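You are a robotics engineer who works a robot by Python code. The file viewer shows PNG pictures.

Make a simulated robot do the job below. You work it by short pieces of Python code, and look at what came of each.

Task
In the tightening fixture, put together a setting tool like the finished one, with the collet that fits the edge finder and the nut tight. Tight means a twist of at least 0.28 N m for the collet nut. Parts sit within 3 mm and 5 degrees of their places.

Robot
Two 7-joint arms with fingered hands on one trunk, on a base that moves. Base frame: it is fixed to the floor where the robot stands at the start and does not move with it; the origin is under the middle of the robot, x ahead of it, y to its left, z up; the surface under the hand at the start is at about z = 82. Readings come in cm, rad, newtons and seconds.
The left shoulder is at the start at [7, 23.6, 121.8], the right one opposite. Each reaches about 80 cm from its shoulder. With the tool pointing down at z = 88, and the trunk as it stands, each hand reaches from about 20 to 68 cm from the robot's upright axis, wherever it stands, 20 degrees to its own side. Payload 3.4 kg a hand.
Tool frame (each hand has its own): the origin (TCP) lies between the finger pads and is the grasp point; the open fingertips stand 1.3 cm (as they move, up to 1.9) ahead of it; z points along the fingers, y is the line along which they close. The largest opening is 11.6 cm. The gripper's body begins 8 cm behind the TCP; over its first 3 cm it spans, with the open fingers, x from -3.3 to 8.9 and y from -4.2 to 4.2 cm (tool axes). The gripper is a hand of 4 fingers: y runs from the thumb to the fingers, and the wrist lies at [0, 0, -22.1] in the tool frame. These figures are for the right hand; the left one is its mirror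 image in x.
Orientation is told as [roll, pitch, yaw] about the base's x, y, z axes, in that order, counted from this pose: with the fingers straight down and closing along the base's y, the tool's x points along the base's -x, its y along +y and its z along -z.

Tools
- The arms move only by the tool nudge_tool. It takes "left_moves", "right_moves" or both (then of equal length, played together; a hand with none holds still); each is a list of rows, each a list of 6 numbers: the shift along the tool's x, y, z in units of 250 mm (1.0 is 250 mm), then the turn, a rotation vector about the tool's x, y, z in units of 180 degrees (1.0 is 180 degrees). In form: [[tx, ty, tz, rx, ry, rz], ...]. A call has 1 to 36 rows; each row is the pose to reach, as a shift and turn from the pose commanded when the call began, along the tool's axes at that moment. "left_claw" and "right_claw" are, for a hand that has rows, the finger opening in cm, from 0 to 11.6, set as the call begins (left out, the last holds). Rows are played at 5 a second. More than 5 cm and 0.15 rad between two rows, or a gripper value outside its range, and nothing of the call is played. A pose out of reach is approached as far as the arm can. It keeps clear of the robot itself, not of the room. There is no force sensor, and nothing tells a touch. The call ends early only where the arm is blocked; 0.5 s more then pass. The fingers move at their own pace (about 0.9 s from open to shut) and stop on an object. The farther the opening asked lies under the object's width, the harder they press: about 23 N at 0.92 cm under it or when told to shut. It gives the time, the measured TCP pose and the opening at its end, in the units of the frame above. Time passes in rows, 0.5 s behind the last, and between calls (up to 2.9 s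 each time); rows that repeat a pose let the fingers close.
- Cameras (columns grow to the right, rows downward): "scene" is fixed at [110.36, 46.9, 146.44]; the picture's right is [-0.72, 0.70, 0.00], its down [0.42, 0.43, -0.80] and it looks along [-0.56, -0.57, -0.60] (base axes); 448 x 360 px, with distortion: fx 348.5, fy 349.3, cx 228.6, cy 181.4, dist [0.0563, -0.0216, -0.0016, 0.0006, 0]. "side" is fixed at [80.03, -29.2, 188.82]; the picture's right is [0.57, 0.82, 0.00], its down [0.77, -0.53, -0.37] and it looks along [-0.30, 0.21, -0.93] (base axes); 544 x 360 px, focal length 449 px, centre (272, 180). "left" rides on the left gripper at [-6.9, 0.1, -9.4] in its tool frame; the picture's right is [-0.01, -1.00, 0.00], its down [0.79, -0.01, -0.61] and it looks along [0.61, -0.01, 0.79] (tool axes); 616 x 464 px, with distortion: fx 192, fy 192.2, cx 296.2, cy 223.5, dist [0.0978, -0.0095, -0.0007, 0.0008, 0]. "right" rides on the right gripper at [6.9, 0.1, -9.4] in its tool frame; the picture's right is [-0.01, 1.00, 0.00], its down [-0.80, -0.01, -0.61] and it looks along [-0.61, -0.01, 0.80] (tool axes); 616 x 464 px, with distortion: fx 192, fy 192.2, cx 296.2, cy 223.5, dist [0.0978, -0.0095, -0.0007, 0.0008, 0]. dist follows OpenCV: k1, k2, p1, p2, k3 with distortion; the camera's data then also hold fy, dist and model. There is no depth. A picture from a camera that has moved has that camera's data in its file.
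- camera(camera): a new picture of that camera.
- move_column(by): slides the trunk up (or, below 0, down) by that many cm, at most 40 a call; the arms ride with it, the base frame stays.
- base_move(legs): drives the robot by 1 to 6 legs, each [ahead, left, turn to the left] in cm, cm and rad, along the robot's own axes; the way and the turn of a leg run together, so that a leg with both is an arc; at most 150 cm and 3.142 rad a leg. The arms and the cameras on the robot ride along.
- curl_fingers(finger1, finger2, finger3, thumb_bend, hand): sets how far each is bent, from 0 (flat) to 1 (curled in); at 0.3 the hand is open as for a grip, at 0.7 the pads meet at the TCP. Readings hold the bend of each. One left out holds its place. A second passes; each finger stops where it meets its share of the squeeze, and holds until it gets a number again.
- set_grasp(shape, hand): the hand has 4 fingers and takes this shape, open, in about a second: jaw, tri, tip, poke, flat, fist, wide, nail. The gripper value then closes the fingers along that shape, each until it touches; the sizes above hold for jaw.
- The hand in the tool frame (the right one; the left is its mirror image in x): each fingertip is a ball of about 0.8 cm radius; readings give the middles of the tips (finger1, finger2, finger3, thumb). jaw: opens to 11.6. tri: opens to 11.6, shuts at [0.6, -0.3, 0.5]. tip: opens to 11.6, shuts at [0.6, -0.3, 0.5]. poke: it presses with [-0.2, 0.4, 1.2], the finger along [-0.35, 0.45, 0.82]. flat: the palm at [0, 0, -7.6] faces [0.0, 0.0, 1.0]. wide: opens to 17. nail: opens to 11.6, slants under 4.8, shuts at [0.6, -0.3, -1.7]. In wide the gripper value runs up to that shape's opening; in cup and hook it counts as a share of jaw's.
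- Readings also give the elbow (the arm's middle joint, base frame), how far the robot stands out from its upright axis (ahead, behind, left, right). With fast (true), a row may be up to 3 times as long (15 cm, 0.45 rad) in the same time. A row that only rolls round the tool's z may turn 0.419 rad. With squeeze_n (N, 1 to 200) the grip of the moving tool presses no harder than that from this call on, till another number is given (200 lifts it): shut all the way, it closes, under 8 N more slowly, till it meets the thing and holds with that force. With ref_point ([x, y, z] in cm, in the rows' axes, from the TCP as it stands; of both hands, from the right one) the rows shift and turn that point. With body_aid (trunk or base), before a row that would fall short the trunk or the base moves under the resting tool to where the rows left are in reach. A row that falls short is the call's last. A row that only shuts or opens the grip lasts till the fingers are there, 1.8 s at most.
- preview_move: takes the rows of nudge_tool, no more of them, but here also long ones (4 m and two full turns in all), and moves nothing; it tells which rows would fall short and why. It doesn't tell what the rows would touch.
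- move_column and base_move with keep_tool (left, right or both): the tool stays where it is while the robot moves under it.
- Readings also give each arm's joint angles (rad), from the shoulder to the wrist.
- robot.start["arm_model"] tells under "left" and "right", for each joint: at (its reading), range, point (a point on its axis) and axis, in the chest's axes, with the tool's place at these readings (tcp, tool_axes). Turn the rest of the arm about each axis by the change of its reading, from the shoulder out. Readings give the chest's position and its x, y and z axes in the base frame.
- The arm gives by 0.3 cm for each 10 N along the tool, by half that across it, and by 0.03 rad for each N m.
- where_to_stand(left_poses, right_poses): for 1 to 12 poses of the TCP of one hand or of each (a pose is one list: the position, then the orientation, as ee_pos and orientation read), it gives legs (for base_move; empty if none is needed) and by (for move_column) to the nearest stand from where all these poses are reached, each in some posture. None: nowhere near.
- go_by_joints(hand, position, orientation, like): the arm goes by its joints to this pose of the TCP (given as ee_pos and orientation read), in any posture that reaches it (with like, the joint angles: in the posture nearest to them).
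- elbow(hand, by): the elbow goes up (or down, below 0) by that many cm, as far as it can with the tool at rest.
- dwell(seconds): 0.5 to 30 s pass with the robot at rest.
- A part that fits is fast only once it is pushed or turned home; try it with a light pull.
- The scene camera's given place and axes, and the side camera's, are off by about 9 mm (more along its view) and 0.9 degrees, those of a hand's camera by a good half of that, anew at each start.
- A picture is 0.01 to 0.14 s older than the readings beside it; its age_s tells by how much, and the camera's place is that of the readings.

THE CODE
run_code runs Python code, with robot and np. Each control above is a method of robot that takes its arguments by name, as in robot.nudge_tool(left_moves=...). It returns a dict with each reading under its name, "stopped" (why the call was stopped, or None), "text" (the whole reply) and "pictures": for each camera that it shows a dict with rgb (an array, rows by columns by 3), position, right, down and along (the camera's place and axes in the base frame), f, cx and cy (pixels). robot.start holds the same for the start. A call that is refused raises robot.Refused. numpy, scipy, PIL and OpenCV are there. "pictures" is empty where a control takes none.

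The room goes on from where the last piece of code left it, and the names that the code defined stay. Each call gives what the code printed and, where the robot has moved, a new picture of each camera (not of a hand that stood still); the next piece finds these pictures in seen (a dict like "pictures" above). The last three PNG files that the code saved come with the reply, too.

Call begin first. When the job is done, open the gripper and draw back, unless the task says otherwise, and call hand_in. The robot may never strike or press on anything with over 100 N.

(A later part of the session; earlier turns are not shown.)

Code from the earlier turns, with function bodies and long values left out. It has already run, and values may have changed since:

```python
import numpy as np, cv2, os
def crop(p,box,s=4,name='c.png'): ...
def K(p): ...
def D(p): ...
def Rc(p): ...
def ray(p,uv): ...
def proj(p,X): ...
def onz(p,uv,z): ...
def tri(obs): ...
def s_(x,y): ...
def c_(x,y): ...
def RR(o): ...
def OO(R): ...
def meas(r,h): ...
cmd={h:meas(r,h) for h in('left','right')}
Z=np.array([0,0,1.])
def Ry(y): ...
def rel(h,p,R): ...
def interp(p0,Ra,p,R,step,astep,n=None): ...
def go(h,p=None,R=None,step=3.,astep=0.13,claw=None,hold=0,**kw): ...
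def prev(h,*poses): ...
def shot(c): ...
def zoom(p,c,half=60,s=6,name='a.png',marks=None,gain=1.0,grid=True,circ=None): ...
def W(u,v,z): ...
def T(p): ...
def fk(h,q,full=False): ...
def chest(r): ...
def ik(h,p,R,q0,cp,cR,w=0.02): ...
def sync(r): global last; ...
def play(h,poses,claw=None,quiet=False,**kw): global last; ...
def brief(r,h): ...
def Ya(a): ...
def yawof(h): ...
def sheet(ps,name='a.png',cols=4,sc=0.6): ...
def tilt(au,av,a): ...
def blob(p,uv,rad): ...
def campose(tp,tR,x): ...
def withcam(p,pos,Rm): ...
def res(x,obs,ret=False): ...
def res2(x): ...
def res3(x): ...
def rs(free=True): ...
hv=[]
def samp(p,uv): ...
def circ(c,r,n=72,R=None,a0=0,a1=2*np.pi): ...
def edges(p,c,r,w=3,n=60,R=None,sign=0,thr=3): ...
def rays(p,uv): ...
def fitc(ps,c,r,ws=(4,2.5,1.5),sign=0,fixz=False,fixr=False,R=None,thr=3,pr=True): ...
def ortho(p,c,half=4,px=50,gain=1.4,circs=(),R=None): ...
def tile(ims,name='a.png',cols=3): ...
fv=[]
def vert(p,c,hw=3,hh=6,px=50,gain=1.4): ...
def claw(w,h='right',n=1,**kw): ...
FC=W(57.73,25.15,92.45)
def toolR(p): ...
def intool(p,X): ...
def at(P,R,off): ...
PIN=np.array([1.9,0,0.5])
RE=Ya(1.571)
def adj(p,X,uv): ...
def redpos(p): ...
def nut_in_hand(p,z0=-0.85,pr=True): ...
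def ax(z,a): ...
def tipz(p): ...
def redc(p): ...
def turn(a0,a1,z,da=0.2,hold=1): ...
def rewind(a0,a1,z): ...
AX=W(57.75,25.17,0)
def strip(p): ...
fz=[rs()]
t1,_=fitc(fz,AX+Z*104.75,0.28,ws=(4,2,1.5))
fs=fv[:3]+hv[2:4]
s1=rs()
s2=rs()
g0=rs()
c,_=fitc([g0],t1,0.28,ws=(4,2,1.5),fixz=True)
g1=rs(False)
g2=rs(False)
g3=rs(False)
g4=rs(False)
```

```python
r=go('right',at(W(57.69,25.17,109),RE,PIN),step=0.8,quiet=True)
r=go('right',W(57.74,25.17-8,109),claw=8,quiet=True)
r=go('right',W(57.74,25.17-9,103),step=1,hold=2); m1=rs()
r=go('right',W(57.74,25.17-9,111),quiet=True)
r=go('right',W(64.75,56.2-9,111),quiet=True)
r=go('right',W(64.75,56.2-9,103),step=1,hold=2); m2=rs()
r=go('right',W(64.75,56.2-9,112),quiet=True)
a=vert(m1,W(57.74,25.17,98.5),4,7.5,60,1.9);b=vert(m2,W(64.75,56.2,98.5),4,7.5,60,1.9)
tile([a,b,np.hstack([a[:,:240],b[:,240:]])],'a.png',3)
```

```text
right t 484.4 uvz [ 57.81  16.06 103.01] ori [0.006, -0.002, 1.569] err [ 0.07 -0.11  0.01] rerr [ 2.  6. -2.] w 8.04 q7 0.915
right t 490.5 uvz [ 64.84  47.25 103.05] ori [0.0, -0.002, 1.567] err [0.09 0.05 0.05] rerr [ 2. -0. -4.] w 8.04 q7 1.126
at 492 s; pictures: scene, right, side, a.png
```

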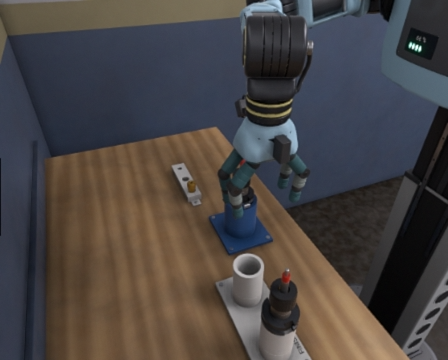

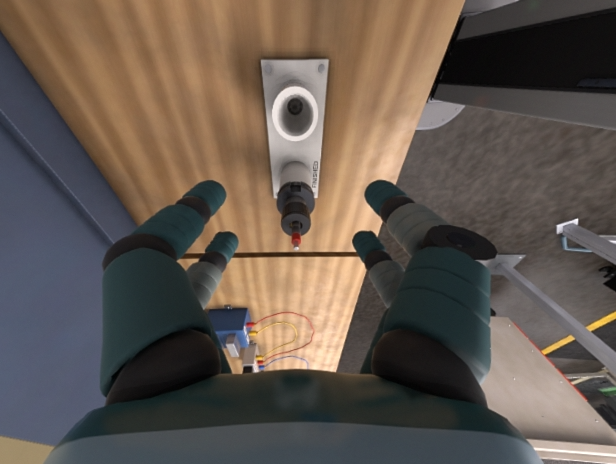

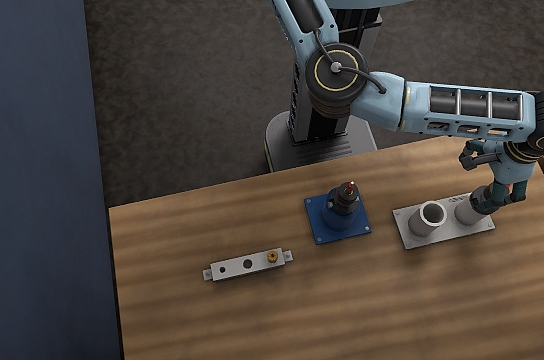

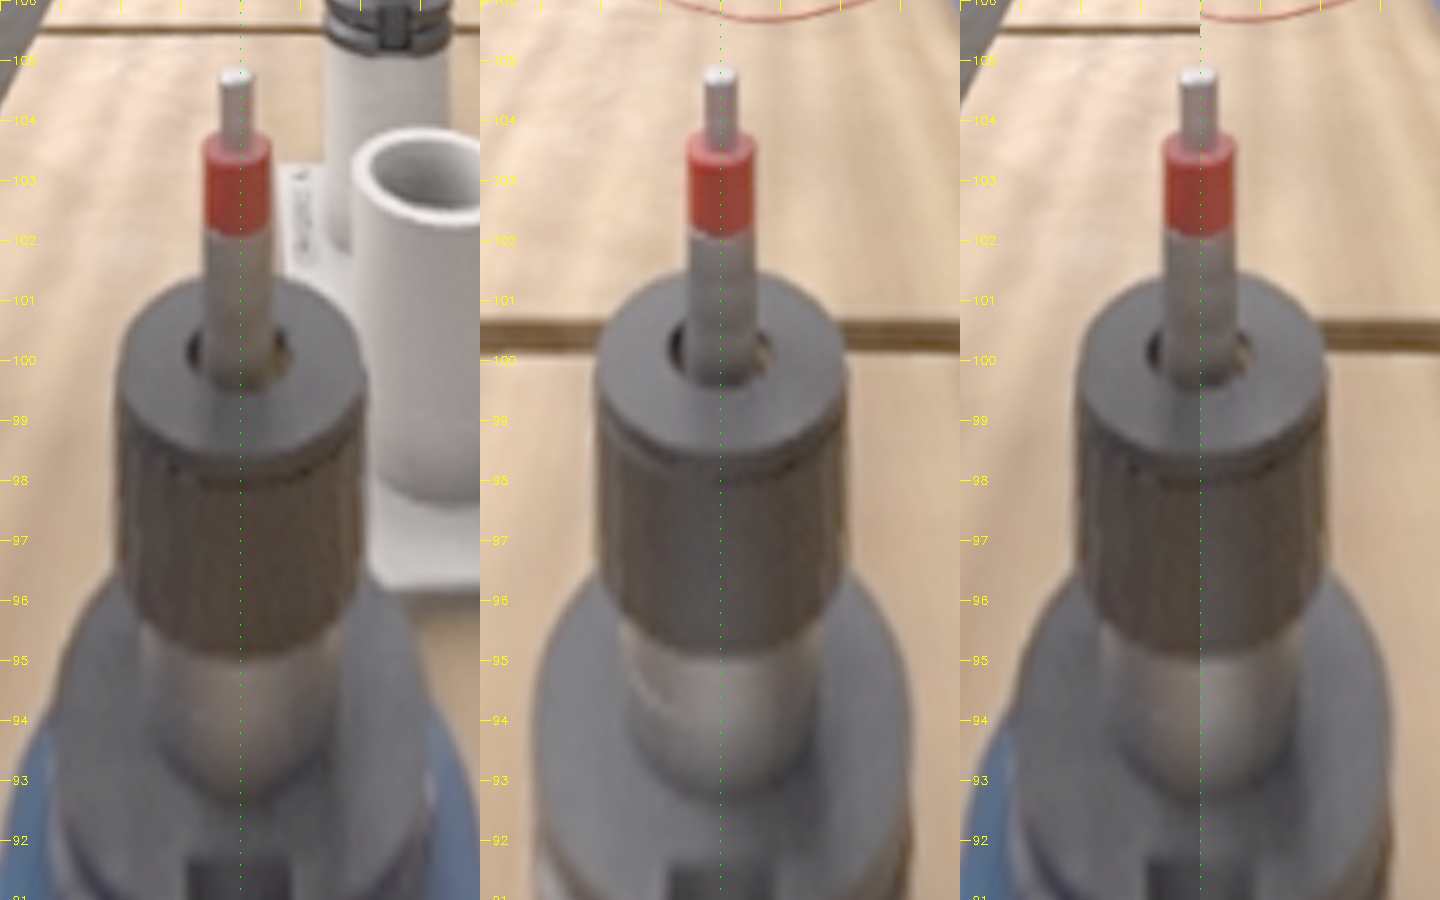

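```python
r=go('right',W(58,36,118),quiet=True)
r=go('right',W(50,10,120),Ya(0.6),claw=11.6,squeeze_n=200,hold=2)
r=robot.dwell(seconds=2); last=r
sc=shot('scene'); sd=shot('side')
zoom(sc,(240,240),(90,115),4,'a.png',gain=1.2,grid=False); zoom(sd,(355,230),(175,70),4,'b.png',gain=1.2,grid=False)
```

```text
right t 496.1 uvz [ 49.96   9.99 120.04] ori [-0.001, 0.002, 0.597] err [-0.04 -0.01  0.04] rerr [-2.  1. -3.] w 11.51 q7 1.829
at 498 s; pictures: scene, right, side, a.png, b.png
```

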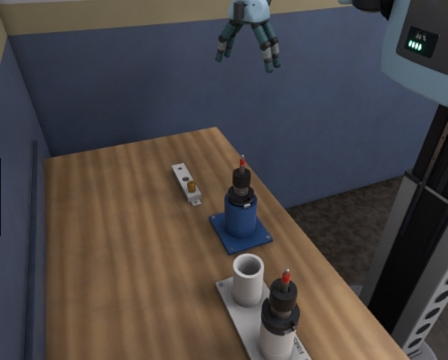

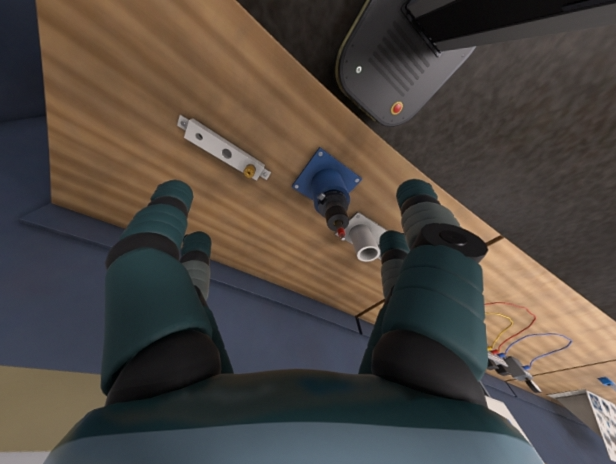

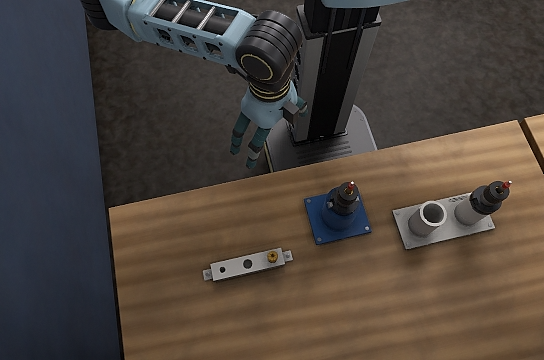

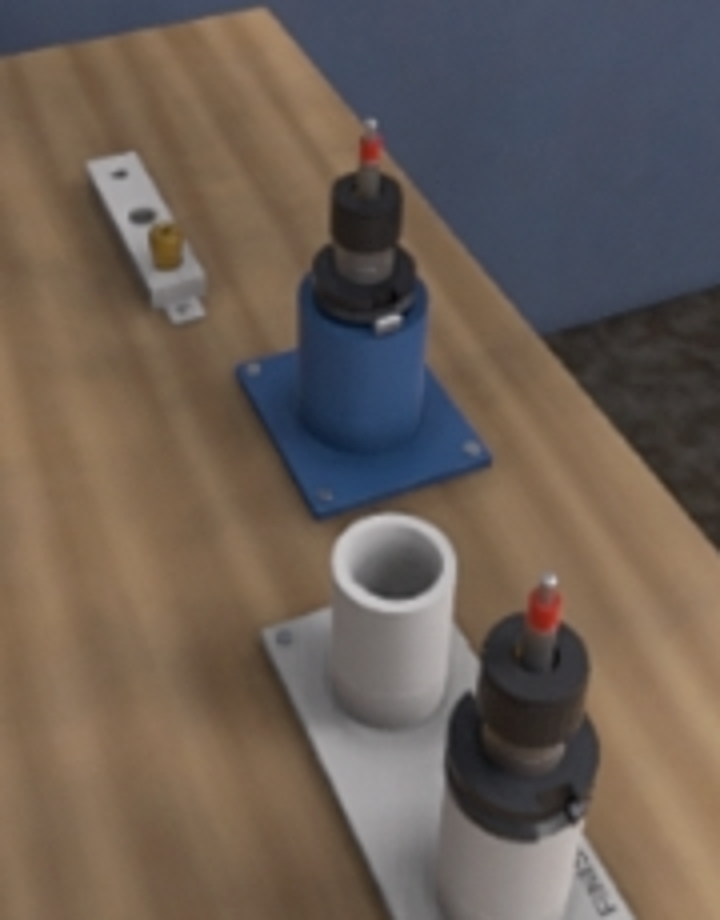

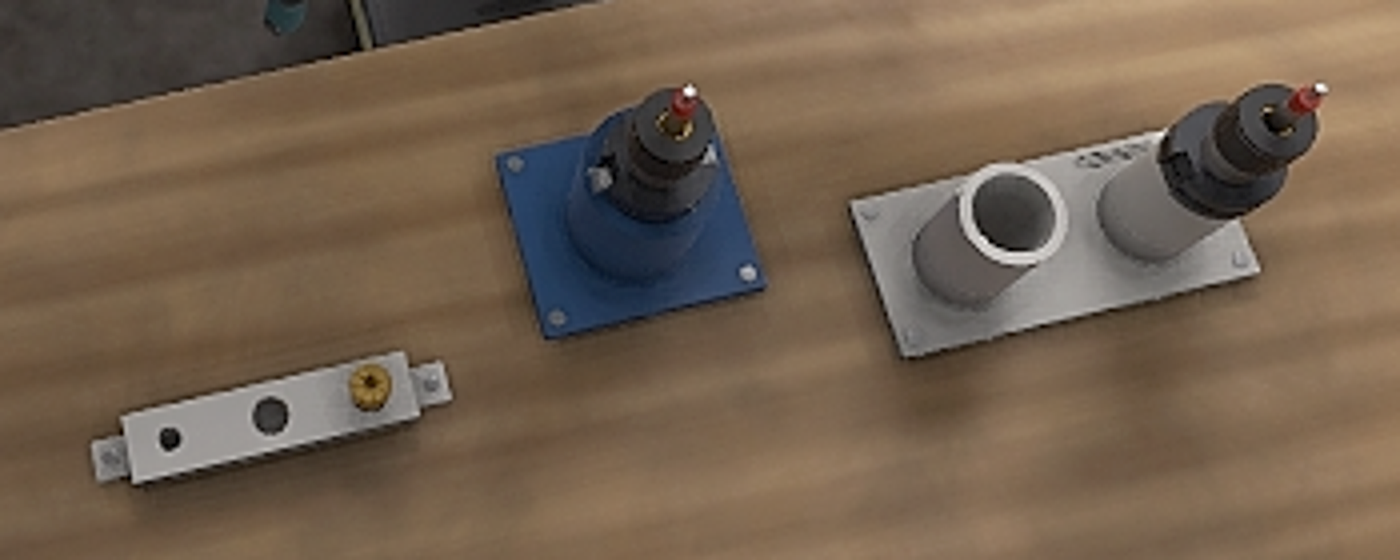

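Request:
hand_in()

```text
Handed in.
```

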